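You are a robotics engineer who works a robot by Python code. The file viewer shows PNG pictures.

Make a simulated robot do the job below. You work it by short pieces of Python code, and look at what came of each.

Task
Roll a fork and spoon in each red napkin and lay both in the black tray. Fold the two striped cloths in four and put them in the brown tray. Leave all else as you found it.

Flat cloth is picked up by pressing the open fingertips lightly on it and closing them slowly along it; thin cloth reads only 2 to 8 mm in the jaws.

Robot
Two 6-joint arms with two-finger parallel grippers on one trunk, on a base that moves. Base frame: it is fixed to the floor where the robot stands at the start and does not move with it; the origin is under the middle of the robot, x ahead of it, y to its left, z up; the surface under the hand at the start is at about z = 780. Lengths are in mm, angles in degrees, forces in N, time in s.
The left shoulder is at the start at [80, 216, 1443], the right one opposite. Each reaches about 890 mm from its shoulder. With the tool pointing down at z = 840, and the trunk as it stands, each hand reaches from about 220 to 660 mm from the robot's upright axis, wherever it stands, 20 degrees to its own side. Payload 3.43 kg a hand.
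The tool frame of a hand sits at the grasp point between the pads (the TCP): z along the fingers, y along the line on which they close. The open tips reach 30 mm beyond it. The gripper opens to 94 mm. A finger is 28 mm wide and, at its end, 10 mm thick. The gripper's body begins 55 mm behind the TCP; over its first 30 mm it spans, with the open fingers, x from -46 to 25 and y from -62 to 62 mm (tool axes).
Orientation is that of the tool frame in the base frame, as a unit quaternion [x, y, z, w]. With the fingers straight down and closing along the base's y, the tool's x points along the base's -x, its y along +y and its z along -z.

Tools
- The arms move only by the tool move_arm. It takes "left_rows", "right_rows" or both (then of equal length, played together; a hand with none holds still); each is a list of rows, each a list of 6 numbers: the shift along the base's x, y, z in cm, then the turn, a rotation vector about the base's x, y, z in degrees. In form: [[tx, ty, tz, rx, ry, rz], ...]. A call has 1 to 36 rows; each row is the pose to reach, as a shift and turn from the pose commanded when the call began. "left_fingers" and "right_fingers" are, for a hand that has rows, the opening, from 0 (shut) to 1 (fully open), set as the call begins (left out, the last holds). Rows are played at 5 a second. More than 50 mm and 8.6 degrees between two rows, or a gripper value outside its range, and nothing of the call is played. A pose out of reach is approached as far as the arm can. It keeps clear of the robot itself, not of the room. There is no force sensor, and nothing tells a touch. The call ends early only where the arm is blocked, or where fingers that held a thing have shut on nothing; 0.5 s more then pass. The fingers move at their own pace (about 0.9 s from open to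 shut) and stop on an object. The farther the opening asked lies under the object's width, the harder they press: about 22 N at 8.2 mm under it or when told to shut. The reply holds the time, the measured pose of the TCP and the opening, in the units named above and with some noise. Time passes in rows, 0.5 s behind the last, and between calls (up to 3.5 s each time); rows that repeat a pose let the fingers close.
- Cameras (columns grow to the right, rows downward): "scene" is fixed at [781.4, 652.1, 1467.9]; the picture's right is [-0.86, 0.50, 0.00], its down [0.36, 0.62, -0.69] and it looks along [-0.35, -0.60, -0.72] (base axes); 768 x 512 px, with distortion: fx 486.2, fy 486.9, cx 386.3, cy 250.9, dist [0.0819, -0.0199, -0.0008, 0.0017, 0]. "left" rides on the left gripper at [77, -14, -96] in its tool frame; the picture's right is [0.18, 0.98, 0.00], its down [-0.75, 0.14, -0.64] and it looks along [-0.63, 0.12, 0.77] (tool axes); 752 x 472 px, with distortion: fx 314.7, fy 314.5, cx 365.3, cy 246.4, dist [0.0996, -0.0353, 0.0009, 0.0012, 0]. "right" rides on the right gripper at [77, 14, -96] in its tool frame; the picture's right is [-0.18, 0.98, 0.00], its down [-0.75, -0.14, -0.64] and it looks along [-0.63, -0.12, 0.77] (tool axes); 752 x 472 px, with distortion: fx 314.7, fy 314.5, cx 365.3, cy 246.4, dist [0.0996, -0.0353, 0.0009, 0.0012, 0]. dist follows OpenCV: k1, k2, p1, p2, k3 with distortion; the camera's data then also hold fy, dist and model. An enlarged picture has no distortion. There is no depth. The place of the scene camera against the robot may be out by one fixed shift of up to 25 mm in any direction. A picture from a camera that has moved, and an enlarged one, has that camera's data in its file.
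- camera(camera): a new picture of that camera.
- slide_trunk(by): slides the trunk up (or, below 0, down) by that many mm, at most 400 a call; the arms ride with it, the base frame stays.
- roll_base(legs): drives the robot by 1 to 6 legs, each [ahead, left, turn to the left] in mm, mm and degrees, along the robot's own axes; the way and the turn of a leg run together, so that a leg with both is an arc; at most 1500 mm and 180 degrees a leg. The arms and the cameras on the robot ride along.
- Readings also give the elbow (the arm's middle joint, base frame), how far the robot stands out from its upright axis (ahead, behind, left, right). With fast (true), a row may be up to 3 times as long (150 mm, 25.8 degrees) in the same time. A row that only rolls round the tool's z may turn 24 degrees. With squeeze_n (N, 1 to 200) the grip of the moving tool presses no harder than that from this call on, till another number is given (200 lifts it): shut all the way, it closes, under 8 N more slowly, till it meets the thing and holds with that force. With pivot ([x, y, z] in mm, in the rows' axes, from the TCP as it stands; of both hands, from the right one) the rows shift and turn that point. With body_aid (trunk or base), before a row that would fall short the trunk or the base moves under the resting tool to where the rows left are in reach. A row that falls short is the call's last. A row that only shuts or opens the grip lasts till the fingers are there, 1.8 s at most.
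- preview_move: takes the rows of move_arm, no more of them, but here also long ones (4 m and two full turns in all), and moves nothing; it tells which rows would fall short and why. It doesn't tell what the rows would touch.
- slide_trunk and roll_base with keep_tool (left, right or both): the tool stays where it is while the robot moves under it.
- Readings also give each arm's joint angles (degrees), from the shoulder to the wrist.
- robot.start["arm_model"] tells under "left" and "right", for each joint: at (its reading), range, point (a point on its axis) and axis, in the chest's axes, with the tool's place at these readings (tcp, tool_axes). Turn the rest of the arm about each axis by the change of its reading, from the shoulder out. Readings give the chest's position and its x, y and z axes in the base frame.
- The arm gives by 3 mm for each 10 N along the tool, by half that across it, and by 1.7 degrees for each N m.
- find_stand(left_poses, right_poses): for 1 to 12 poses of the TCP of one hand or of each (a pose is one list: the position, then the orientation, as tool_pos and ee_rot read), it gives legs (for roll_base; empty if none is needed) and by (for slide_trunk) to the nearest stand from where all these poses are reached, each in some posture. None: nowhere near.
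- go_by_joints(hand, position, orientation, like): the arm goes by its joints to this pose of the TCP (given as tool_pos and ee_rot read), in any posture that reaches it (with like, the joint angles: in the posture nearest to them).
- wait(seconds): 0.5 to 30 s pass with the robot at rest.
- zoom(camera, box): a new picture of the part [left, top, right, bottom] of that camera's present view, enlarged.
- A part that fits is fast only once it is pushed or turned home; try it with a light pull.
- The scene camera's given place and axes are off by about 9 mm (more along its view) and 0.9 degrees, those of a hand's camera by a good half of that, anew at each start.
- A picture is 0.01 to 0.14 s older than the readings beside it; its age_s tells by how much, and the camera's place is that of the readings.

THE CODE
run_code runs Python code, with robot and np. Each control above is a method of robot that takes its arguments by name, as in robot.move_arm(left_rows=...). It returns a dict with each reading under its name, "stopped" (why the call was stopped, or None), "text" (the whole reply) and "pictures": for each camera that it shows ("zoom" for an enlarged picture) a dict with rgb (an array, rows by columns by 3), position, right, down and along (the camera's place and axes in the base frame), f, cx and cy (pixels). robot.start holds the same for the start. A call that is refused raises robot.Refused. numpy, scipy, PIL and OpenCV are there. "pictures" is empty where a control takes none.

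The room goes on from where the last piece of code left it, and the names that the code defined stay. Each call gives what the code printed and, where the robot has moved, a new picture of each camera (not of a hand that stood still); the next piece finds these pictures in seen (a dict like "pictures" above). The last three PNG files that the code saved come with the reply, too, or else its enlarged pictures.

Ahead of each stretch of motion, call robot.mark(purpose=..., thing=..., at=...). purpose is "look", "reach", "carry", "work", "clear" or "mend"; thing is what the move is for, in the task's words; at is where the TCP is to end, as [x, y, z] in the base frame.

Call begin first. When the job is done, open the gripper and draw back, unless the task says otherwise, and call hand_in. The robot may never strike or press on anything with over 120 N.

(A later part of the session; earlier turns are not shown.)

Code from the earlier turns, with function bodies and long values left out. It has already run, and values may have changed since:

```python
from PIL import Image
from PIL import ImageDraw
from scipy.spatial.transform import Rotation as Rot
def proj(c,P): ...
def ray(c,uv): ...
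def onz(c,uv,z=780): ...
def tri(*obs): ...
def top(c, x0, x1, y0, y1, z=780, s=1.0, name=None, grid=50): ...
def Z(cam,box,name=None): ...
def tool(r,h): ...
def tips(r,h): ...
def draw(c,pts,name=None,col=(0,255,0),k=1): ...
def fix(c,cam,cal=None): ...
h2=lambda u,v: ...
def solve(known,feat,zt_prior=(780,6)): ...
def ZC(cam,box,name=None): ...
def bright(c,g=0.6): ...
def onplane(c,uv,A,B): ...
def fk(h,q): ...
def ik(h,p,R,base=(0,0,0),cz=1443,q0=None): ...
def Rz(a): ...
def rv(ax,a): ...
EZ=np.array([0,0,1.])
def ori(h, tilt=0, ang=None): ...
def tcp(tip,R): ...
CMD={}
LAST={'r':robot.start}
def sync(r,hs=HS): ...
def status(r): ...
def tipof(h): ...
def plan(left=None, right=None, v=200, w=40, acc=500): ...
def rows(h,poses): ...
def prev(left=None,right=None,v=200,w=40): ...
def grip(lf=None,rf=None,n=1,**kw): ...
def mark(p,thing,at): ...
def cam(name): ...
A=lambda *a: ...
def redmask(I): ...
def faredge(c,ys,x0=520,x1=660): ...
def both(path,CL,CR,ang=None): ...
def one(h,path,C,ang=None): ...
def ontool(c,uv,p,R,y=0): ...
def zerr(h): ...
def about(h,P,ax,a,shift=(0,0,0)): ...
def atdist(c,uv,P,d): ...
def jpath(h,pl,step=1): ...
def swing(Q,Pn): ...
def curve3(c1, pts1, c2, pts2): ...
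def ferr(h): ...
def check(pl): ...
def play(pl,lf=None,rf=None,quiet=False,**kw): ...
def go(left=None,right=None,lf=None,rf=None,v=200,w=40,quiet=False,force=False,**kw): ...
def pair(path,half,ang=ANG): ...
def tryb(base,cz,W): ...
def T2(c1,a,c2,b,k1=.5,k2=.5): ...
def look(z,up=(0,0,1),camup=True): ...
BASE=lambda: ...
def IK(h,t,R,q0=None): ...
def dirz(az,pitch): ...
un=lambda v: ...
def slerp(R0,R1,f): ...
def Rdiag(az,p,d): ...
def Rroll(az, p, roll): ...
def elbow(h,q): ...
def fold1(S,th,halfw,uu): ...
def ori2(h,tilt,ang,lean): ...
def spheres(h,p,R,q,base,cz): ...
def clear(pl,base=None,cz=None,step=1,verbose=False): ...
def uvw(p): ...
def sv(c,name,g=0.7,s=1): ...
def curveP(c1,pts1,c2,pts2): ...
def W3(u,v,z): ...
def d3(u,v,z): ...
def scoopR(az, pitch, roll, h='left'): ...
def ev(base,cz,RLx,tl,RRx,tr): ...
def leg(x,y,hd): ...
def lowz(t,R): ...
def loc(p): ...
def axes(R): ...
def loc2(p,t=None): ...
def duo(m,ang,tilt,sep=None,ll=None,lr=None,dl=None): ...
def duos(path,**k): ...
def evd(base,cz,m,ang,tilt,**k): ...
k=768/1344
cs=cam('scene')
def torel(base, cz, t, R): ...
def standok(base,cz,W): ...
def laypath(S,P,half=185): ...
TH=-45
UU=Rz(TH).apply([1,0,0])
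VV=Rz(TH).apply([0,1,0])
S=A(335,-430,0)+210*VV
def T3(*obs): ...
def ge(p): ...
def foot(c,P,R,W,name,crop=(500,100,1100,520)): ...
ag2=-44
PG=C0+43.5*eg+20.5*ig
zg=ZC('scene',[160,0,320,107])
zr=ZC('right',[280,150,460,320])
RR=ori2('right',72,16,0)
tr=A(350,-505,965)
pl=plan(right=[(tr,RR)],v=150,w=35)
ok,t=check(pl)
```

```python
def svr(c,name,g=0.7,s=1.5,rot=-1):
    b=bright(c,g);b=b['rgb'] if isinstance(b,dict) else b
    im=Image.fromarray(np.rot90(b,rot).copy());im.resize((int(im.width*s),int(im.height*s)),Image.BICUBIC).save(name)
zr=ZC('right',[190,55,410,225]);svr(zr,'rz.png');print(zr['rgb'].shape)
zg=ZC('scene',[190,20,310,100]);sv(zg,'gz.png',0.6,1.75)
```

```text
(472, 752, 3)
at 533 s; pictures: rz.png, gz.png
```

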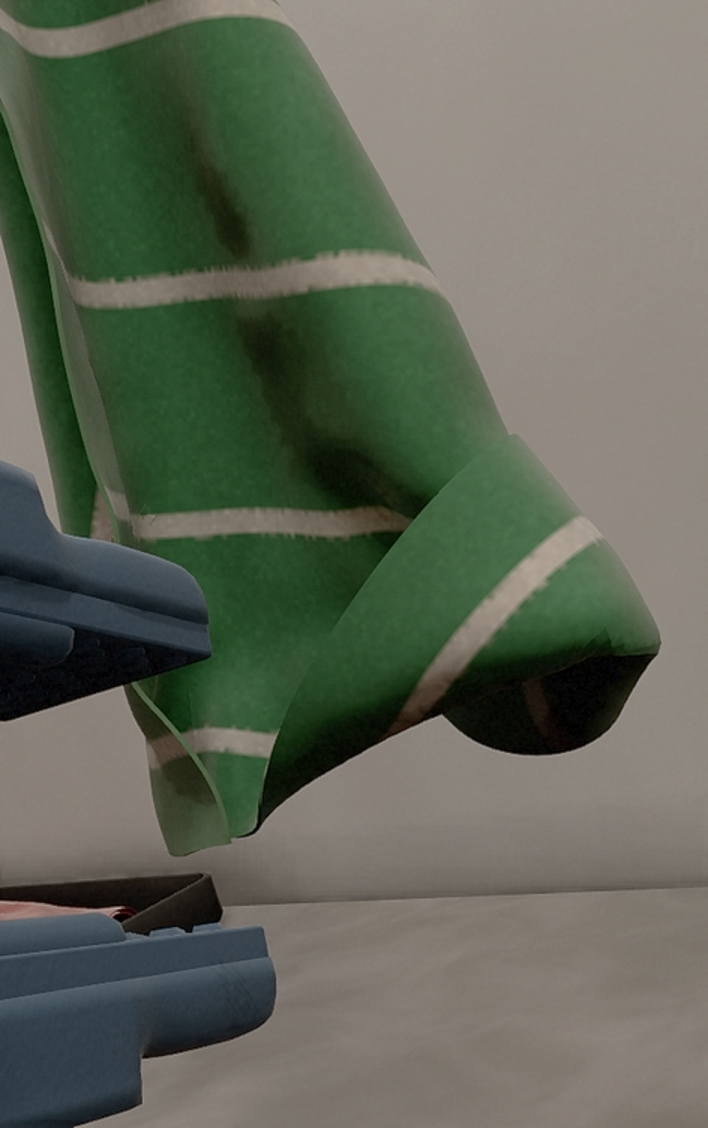

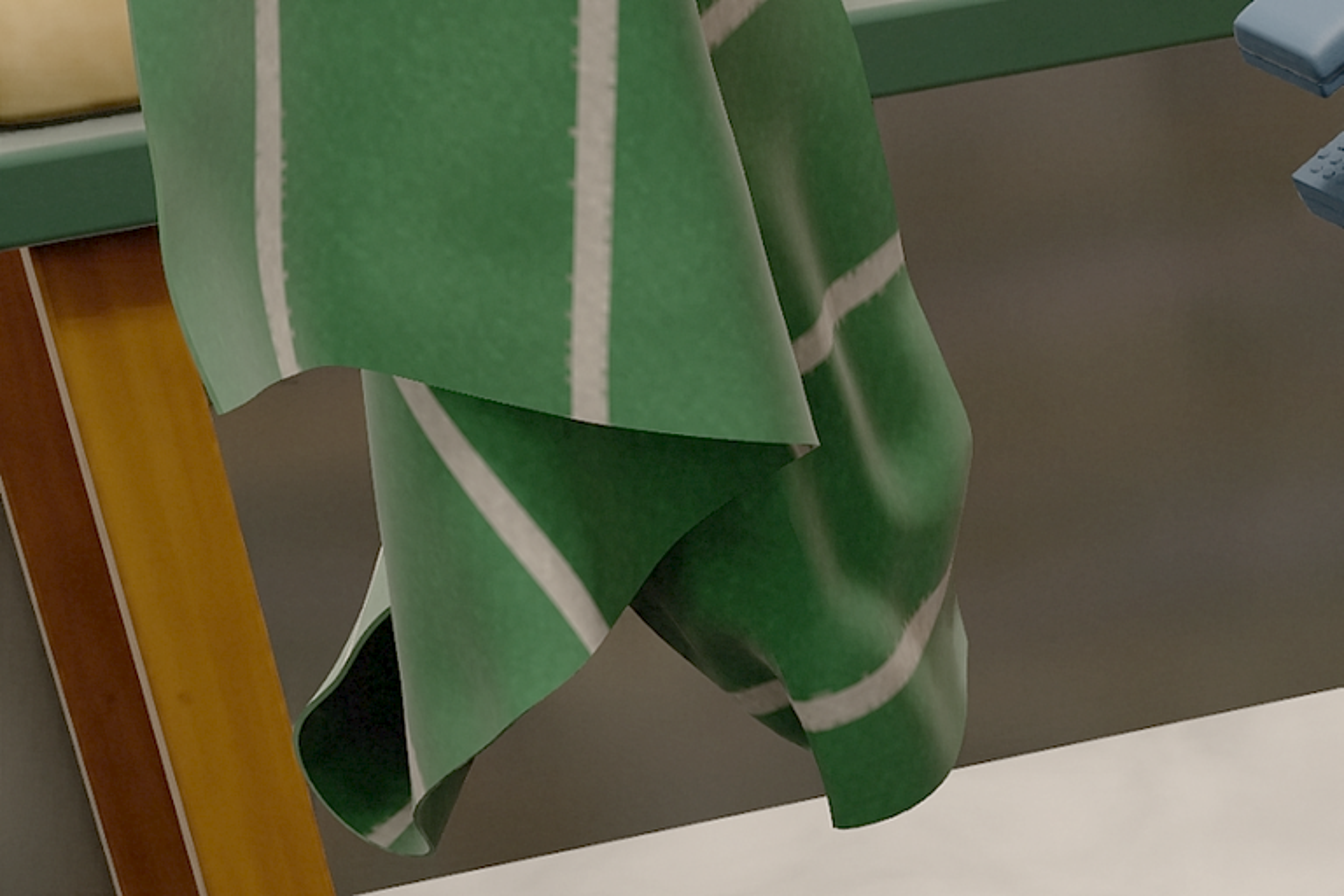

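```python
def unrot(pts,s=1.5): return np.array([(Y/s,471-X/s) for X,Y in pts])
print('short')
SE=curveP(zr,unrot([(231,843),(200,852),(171,857)]),zg,np.array([(966,660),(966,735),(950,770),(900,808),(835,828)])*k)
for p,e in SE: print(p,e)
print('long')
LE=curveP(zr,unrot([(231,843),(222,810),(205,775),(180,735),(150,700),(135,685),(128,530),(90,460)]),zg,np.array([(966,735),(967,660),(957,600),(965,520),(972,440),(935,340),(900,240),(880,100)])*k)
for p,e in LE: print(p,e)
# epipolar lines in the scene zoom
im=Image.open('gz.png');d=ImageDraw.Draw(im)
for uv,col in zip(unrot([(231,843),(171,857),(182,740),(150,752),(255,832)]),['red','yellow','cyan','magenta','white']):
    dd=ray(zr,np.array([uv]))[0];dd=dd/np.linalg.norm(dd);P=np.array([zr['position']+dd*t for t in np.arange(250,420,10)]);q=proj(zg,P)/k
    d.line([tuple(x) for x in q],fill=col);[d.text(tuple(x),str(250+10*i),fill=col) for i,x in enumerate(q)]
im.save('gz2.png')
```

```text
short
[ 517.3 -363.5  914.7] 0.1
[ 478.3 -389.7  924.7] 0.0
[ 484.9 -373.4  922.4] 0.0
long
[ 473.1 -404.6  927.4] 0.1
[ 471.3 -407.   935.8] 0.0
[ 468.6 -407.9  944.8] 0.1
[ 466.1 -407.2  955.1] 0.0
[ 466.2 -402.   964.1] 0.0
[ 467.1 -398.1  967.9] 0.2
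[ 471.4 -406.8 1000.3] 0.1
[ 474.2 -400.1 1017.5] 0.3
at 533 s; pictures: gz2.png
```

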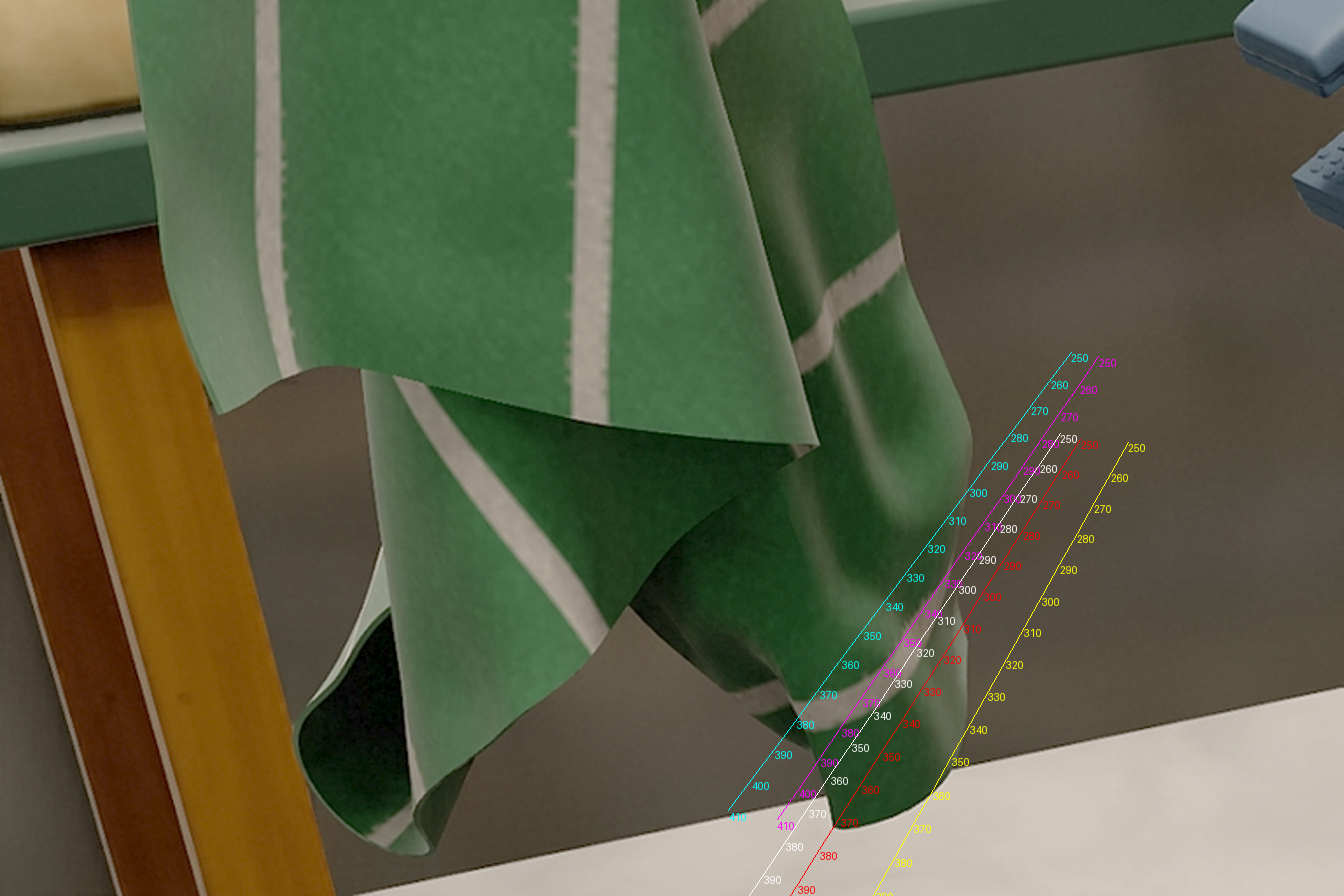

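```python
TL=tipof('left').copy();B0=A(473,-405,927)
for rot,Tn in [(-45,A(535,-380,1255)),(-60,A(535,-400,1255)),(-60,A(510,-430,1255)),(-75,A(510,-430,1255))]:
    Bn=Tn+Rz(rot).apply(B0-TL);az=62+rot
    Rr=look(dirz(az,12),camup=False);Rl=ori2('left',70,-40+rot,0)
    tg=Bn+18*dirz(az,12)+22*EZ
    print(rot,np.round(Bn),IK('left',Tn,Rl),IK('right',tg,Rr),IK('right',tg-70*dirz(az,12),Rr),standok(BASE(),1378,{'left':[(Tn,Rl)],'right':[(tg,Rr),(tg-70*dirz(az,12),Rr)]}).replace('\n',' '))
```

```text
-45 [ 466. -361.  927.] (array([   0,   26,    0,  127,   43,  -90, -109]), 0.0) (array([-12,  -1,   0,  94,  71, -47, -74]), 0.0) (array([ -2,  -8,   0, 104,  72, -56, -75]), 0.0) legs: [] by: 0.0
-60 [ 474. -364.  927.] (array([   3,   32,    0,  114,   57,  -93, -120]), 0.0) (array([-19,  -5,   0,  98,  55, -26, -57]), 0.0) (array([-14, -15,   0, 110,  58, -32, -60]), 0.0) legs: [] by: 0.0
-60 [ 449. -394.  927.] (array([  -2,   32,    0,  114,   53,  -91, -118]), 0.0) (array([-13,  -7,   0, 100,  61, -32, -64]), 0.0) (array([ -5, -16,   0, 110,  65, -39, -67]), 0.0) legs: [] by: 0.0
-75 [ 460. -379.  927.] (array([   0,   38,    0,  102,   67,  -97, -129]), 0.0) (array([-26,  -8,   0, 101,   1, -15,  -1]), 0.0) (array([-26, -19,   0, 113,   1, -16,  -1]), 0.0) legs: [] by: 0.0
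at 533 s; pictures: scene
```

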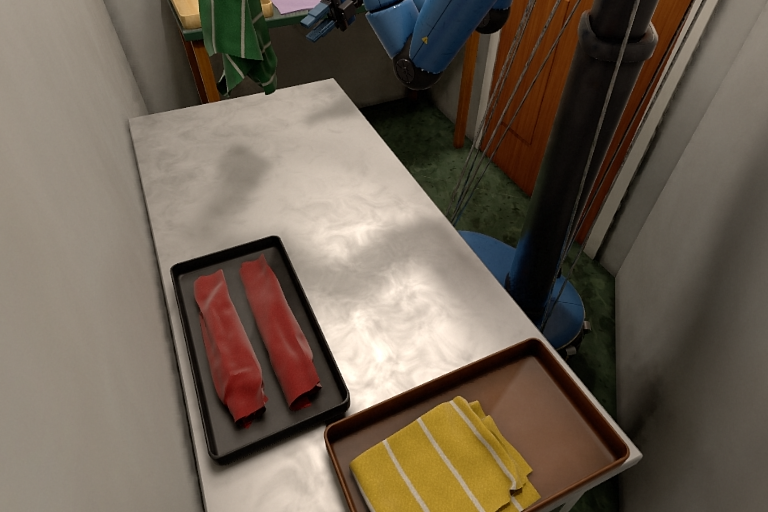

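```python
rot=-50;Tn=A(535,-385,1255);Bn=Tn+Rz(rot).apply(B0-TL);az=62+rot
RL=ori2('left',70,-40+rot,0);RR=look(dirz(az,12),camup=False);tr=Bn+22*EZ-85*dirz(az,12)
pl=plan(left=[(Tn,RL)],right=[(tr,RR)],v=90,w=36);ok,t=check(pl);print(np.round(Bn),clear(pl,step=2),ok)
mark('reach','green striped cloth',tcp(tr,RR))
if ok: play(pl)
```

```text
[ 468. -360.  927.] [273, 283, 296, 305, 298, 288, 269, 254, 252] True
t=536.6 stop=None base=[29.3, -44.0, -39.2] cz=1378
 left tip=[ 534.9 -384.6 1255.7] gap=2.2 err=[-0.2  0.4  0.5] 0.4deg q=[   2   28    0  123   48  -91 -113]
 right tip=[ 386.7 -377.   967.5] gap=27.0 err=[-0.3  0.3  0.9] 0.2deg q=[ -1 -15   0 111  70 -53 -72]
at 537 s; pictures: scene, right, left
```

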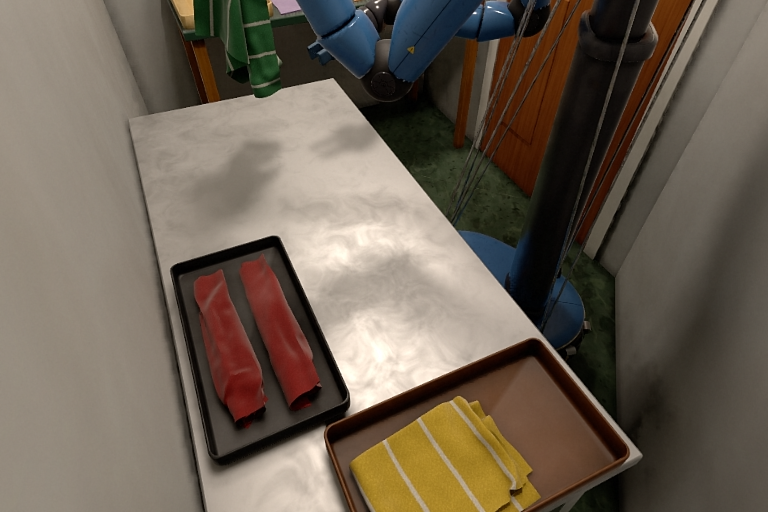

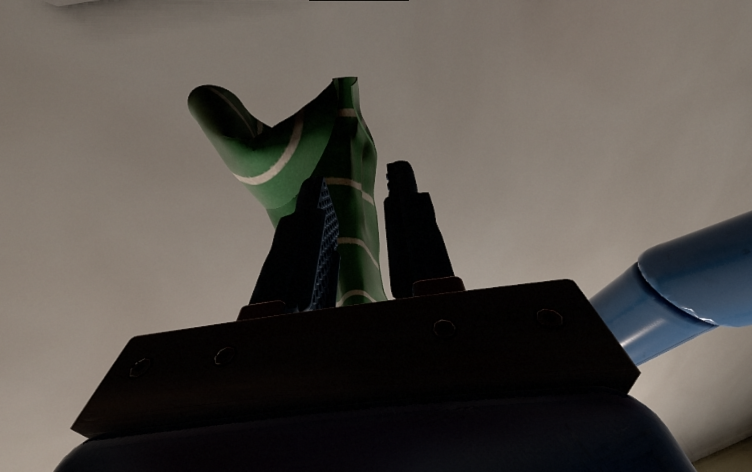

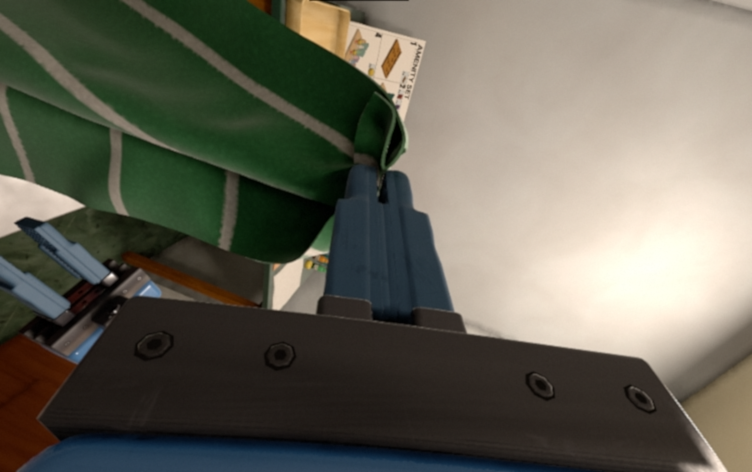

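```python
cr=cam('right');svr(cr,'r.png',0.7,1.8,2)
zg=ZC('scene',[190,10,330,103]);sv(zg,'gz.png',0.6,1.75)
```

```text
at 537 s; pictures: r.png, gz.png
```

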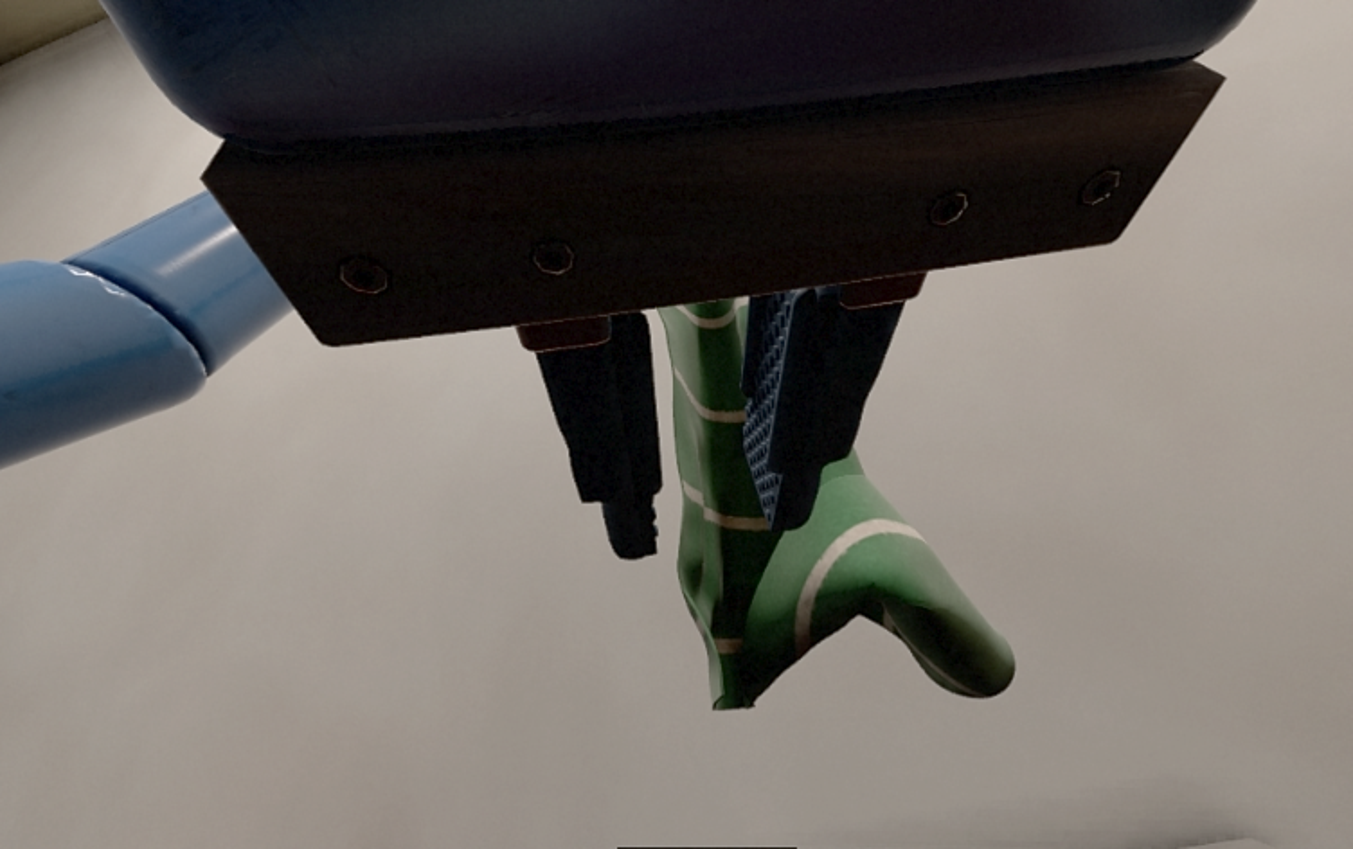

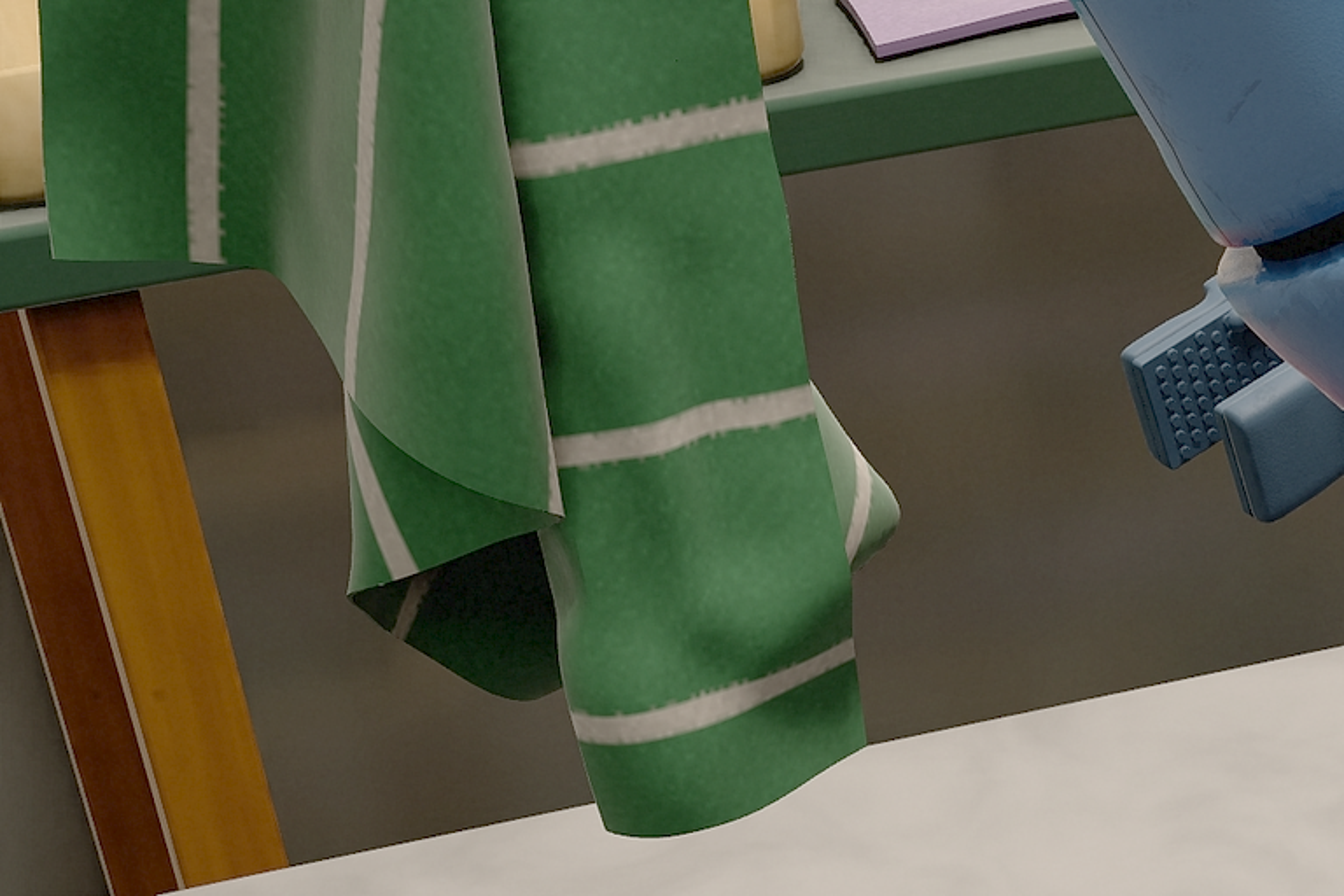

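```python
zr=ZC('right',[290,60,410,200]);svr(zr,'rz.png',0.55,1.8,2)
zg=ZC('scene',[190,10,330,103]);sv(zg,'gz.png',0.6,1.75)
```

```text
at 537 s; pictures: rz.png, gz.png
```

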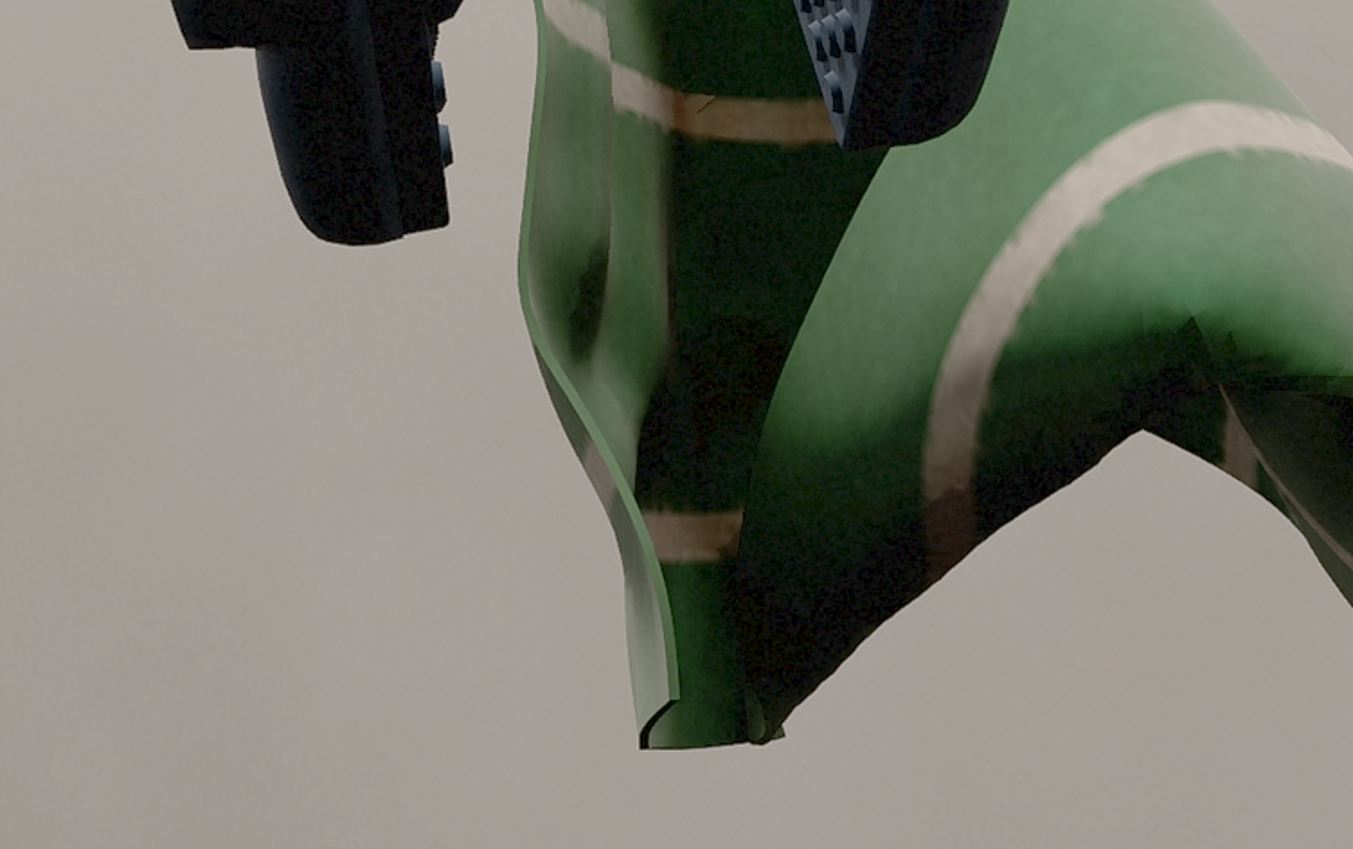

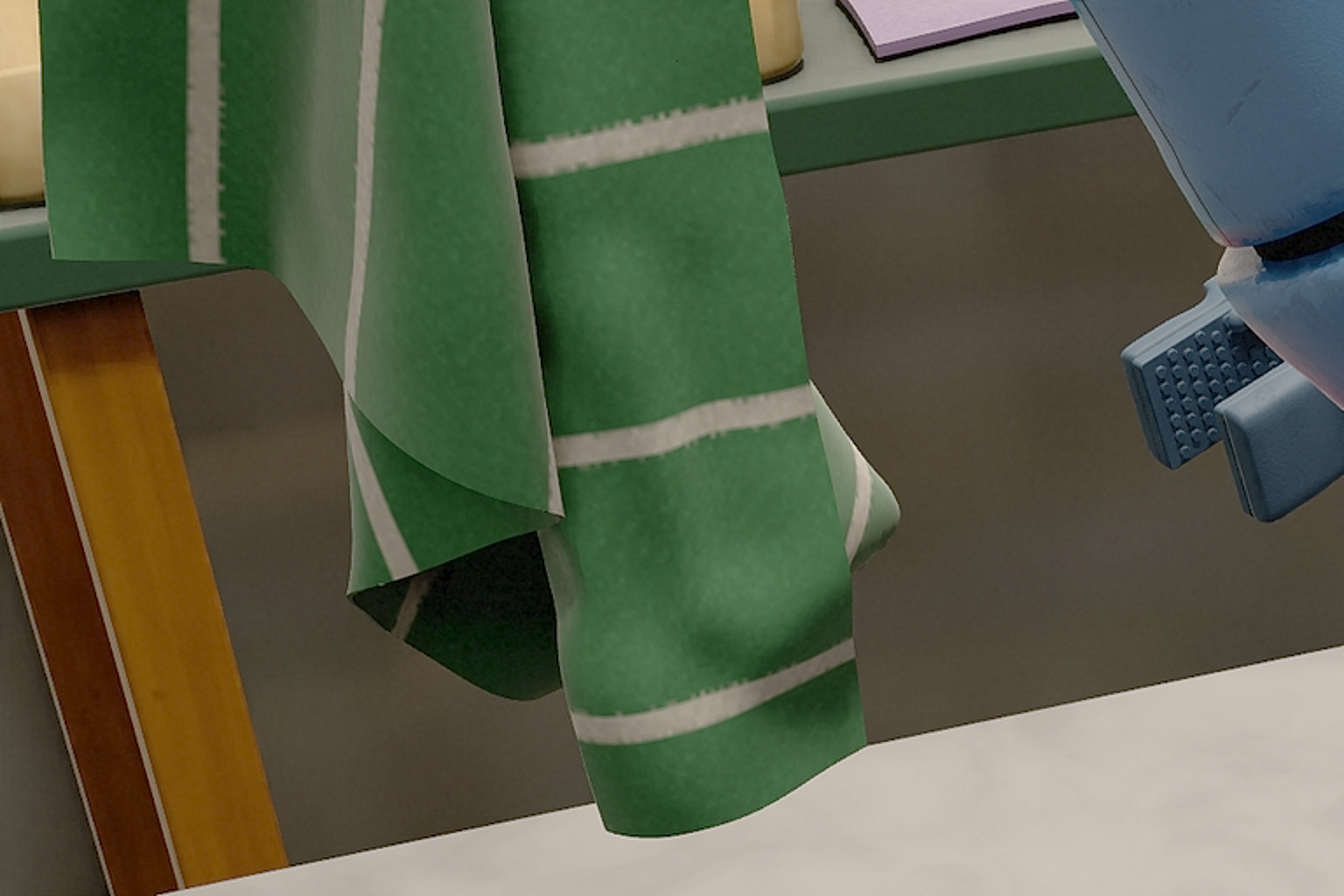

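```python
def un180(pts,s=1.8): return np.array([(751-X/s,471-Y/s) for X,Y in pts])
RRm=CMD['right'][1];tp=tipof('right')
def lt(p): return np.round(RRm.inv().apply(np.array(p)-tp),1)
Bc=T3((zr,un180([(676,699)])[0],1),(zg,(866,745),k));print(lt(Bc))
LE=curveP(zr,un180([(676,699),(665,590),(630,500),(590,425),(545,350),(522,270),(541,10)]),zg,np.array([(866,745),(855,650),(852,600),(850,560),(835,480),(815,400),(795,260),(765,115)])*k)
for p,e in LE: print(np.round(p),lt(p),e)
SE=curveP(zg,np.array([(866,745),(820,770),(770,805),(710,828),(650,837),(607,830)])*k,zr,un180([(676,699),(655,715),(643,735),(642,748),(700,747),(750,742),(785,736)]))
for p,e in SE: print('s',np.round(p),lt(p),e)
print('fingers seen by scene',T3((zg,(1147,410),k),(zr,un180([(843,150)])[0],1)))
print(proj(zg,np.array([tp+RRm.apply([x,y,0]) for x in (-14,14) for y in (-13.5,13.5)]))/k)
```

```text
[ 480.8 -360.8  922.4] [0.5 0.5]
[ 23.5  -3.4 102.3]
[ 480. -361.  923.] [ 23.1  -3.6 101.8] 0.1
[ 480. -362.  933.] [13.1 -4.5 98.8] 0.0
[ 480. -360.  943.] [ 3.7 -2.4 97.5] 0.3
[ 480. -357.  952.] [-5.4  0.2 96.4] 0.1
[ 481. -354.  961.] [-14.6   3.7  95.7] 0.0
[ 480. -353.  971.] [-23.9   4.7  93.3] 0.1
[ 480. -361. 1001.] [-53.   -3.   85.1] 0.2
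s [ 481. -360.  922.] [ 23.5  -2.4 102.7] 0.0
s [ 494. -356.  921.] [ 21.8  -1.4 116. ] 0.0
s [ 508. -352.  919.] [ 21.3  -0.6 130.9] 0.5
s [ 523. -350.  918.] [ 18.4  -1.4 146. ] 0.7
s [ 537. -348.  920.] [ 14.   -2.9 159.5] 0.0
s [ 546. -350.  923.] [  9.4  -6.8 166.9] 0.0
[ 391.1 -394.4  960.5] [6.6 6.6]
fingers seen by scene [ 391.1 -394.4  960.5]
[[1140.5869831   365.87608257]
 [1209.6374995   404.83215119]
 [1172.82152237  473.24871656]
 [1240.87956911  512.75858751]]
at 537 s; pictures: none, as the robot has not moved
```

```python
tg=tp+RRm.apply([1.5,-1,119])
mark('reach','green striped cloth',tcp(tg,RRm))
go(right=[(tp+RRm.apply([1.5,-1,75]),RRm),(tg,RRm)],v=[130,70],quiet=True)
svr(ZC('right',[290,90,430,250]),'rz0.png',0.55,1.3,2)
grip(rf=0)
svr(ZC('right',[290,90,430,250]),'rz.png',0.55,1.3,2);sv(ZC('scene',[190,10,330,103]),'gz.png',0.6,1.2)
```

```text
t=540.6 stop=None base=[29.3, -44.0, -39.2] cz=1378
 left tip=[ 535.  -384.6 1255.6] gap=2.2 err=[-0.1  0.4  0.4] 0.5deg q=[   2   28    0  124   48  -91 -113]
 right tip=[ 500.3 -354.1  940.8] gap=1.9 err=[-0.5 -0.1  0.3] 0.3deg q=[-16  -1   0  93  68 -38 -71]
at 541 s; pictures: scene, right, rz0.png, rz.png, gz.png
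```

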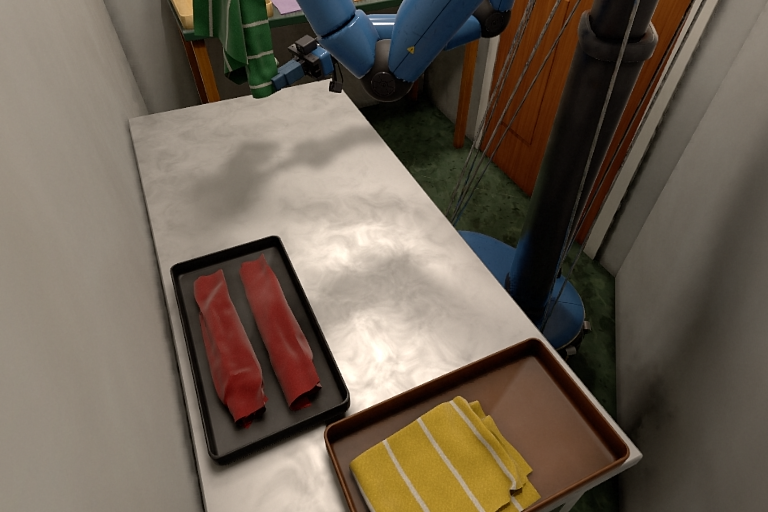

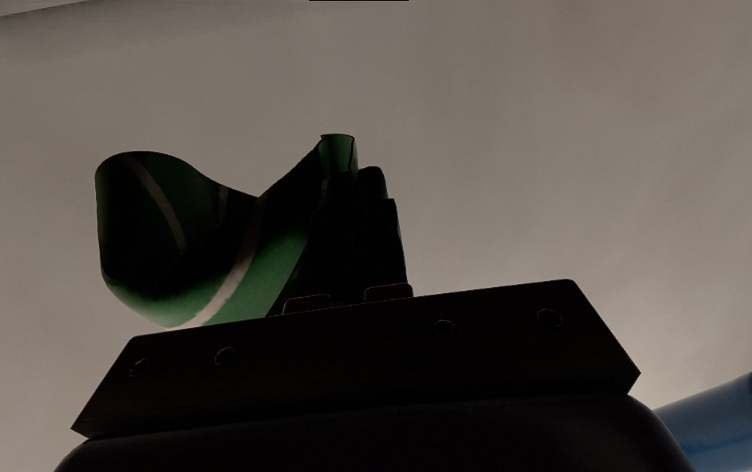

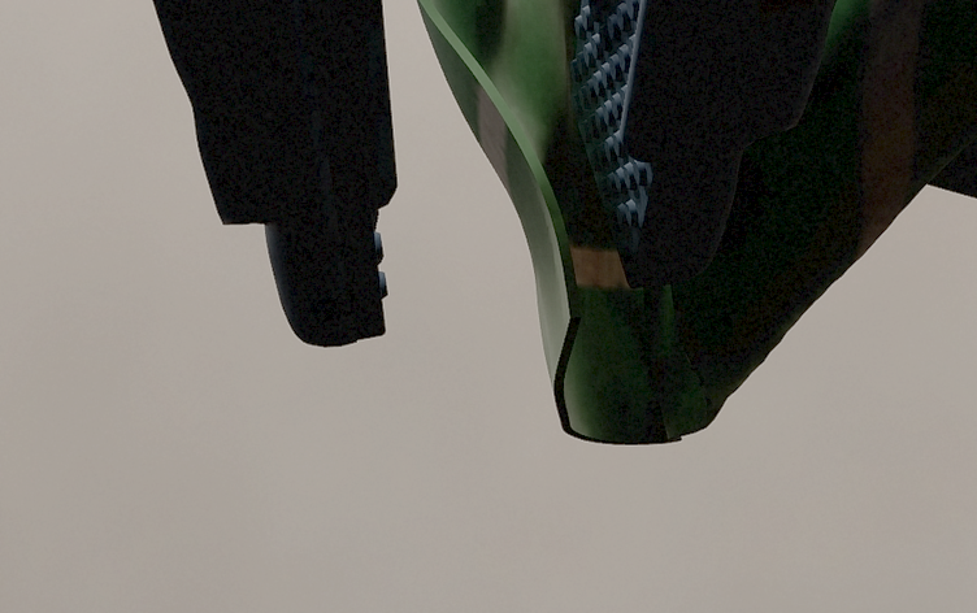

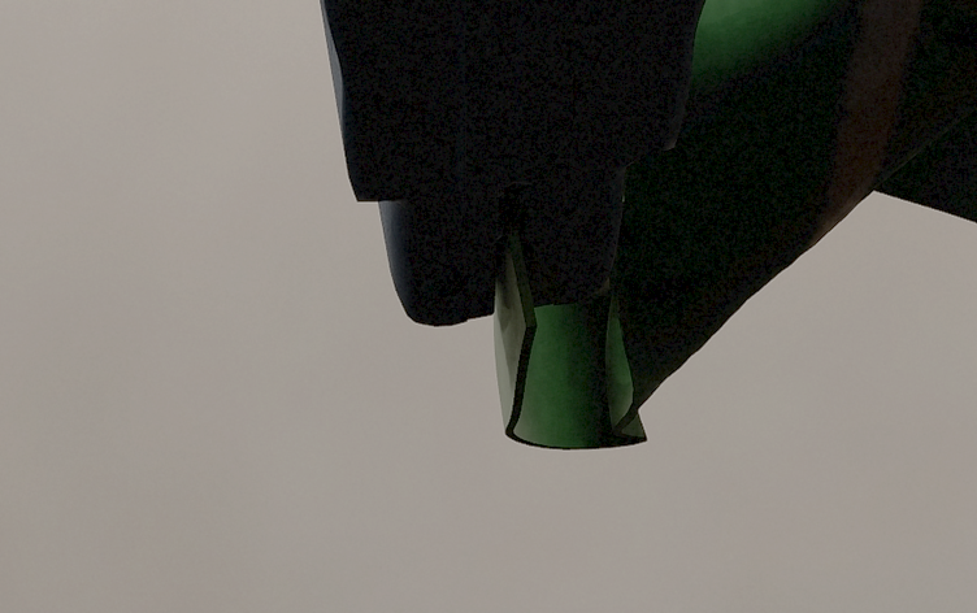

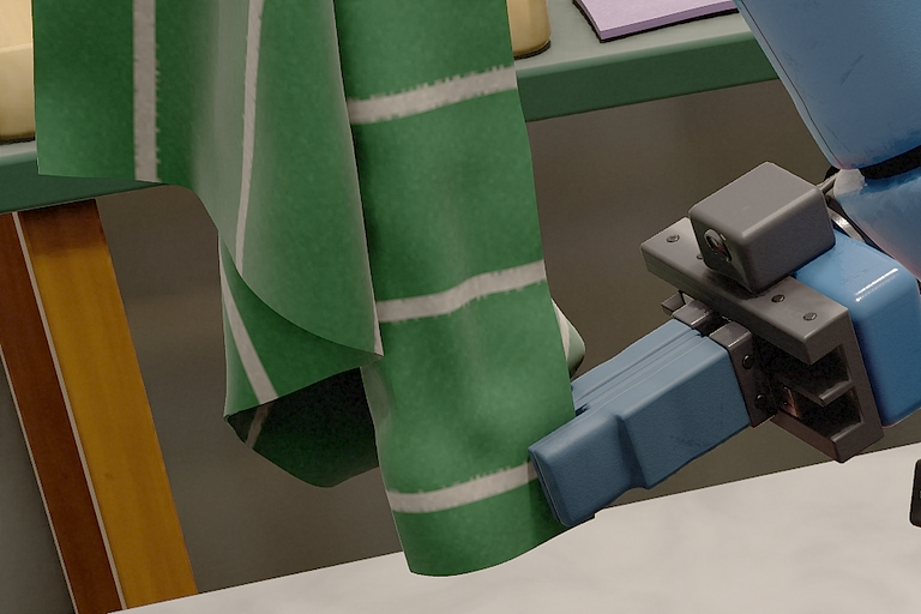

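```python
M=S+75*UU+A(0,0,1150);half=165
tLf=M+half*VV;tRf=M-half*VV
RLf=ori2('left',62,TH,0);RRf=ori2('right',62,TH,0)
tL0,tR0=tipof('left'),tipof('right');RL0,RR0=CMD['left'][1],CMD['right'][1]
d0=un(tL0-tR0);M0=(tL0+tR0)/2;L0=np.linalg.norm(tL0-tR0)
ax=np.cross(d0,VV);angd=np.arccos(d0@VV);ax=un(ax)
Wl=[];Wr=[]
for f in (0.25,0.5,0.75,1):
    d=Rot.from_rotvec(ax*angd*f).apply(d0);m=M0+(M-M0)*f;h=(L0/2-8)*(1-f)+half*f
    Wl.append((m+h*d,slerp(RL0,RLf,f)));Wr.append((m-h*d,slerp(RR0,RRf,f)))
    print(np.round(Wl[-1][0]),np.round(Wr[-1][0]),round(float(np.degrees(np.arccos(-Wr[-1][1].apply([1,0,0])@d)))))
pl=plan(left=Wl,right=Wr,v=130,w=38);c=clear(pl,step=2,verbose=True);ok,t=check(pl);print(ok,t[:300])
```

```text
[ 579. -333. 1252.] [ 466. -389.  970.] 9
[ 618. -284. 1234.] [ 437. -420. 1014.] 9
[ 644. -244. 1198.] [ 420. -443. 1076.] 6
[ 653. -218. 1150.] [ 420. -451. 1150.] 0
0 224 [0, 0] [   2   28    0  124   48  -91 -112] [-15  -1   0  94  65 -38 -69]
2 239 [0, 0] [   5   27    0  126   45  -93 -110] [-14  -3   0 104  46 -43 -60]
4 259 [0, 0] [   9   26    0  129   41  -94 -107] [-15  -5   0 114  27 -51 -53]
6 269 [0, 0] [  12   23    0  131   37  -94 -106] [-17  -4   0 123  10 -60 -52]
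8 270 [0, 0] [  14   19    0  133   31  -92 -105] [-21  -1   0 129  -5 -71 -54]
10 247 [0, 0] [  14   14    0  134   23  -88 -103] [-26   5   0 132 -20 -81 -60]
12 231 [0, 0] [  12   10    0  134   17  -84 -101] [-31  10   0 133 -31 -87 -68]
13 228 [0, 0] [  12    9    0  134   16  -83 -101] [-32  10   0 133 -32 -87 -69]
True every row is in reach
at 541 s; pictures: scene
```

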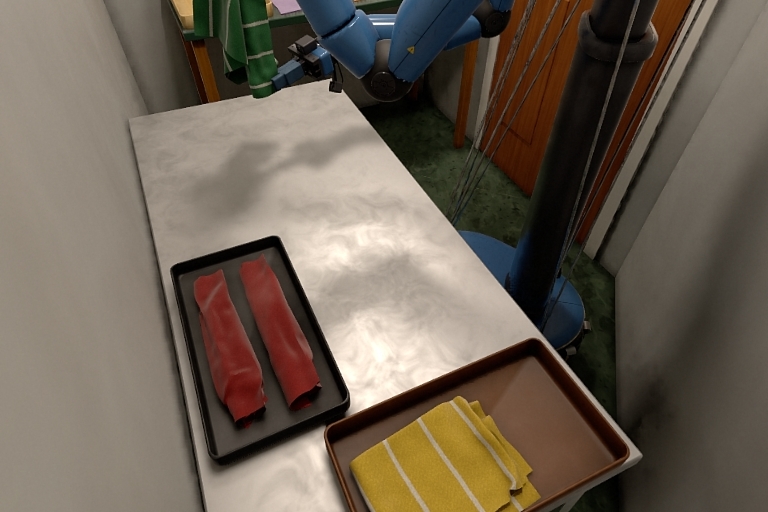

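```python
mark('carry','green striped cloth',tcp(tLf,RLf))
play(pl)
```

```text
t=544.5 stop=None base=[29.3, -43.9, -39.2] cz=1378
 left tip=[ 653.6 -217.3 1150.8] gap=2.2 err=[0.3 0.6 0.6] 0.5deg q=[  12    9    0  134   16  -83 -101]
 right tip=[ 419.4 -450.8 1150.7] gap=1.9 err=[-0.4  0.4  0.8] 0.4deg q=[-32  11   0 133 -32 -88 -69]
at 545 s; pictures: scene, right, left
```

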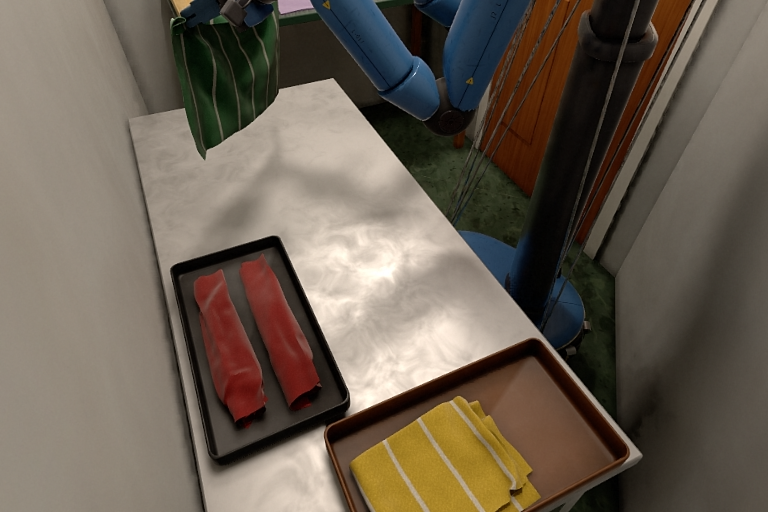

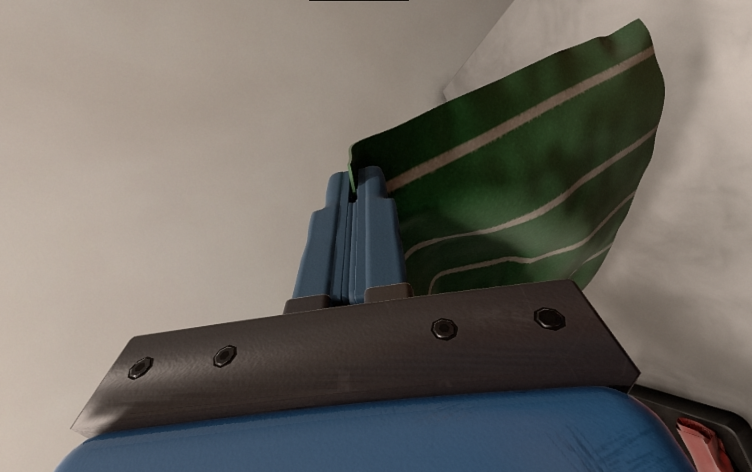

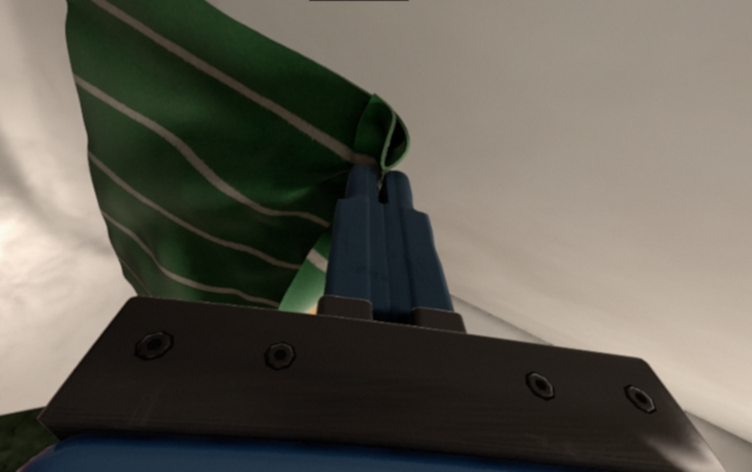

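```python
zg=ZC('scene',[110,0,410,200]);sv(zg,'gz.png',0.7,1.75);cl=cam('left');cr=cam('right');sv(cl,'l.png',0.7,1.5);sv(cr,'r.png',0.7,1.5)
```

```text
at 547 s; pictures: gz.png, l.png, r.png
```

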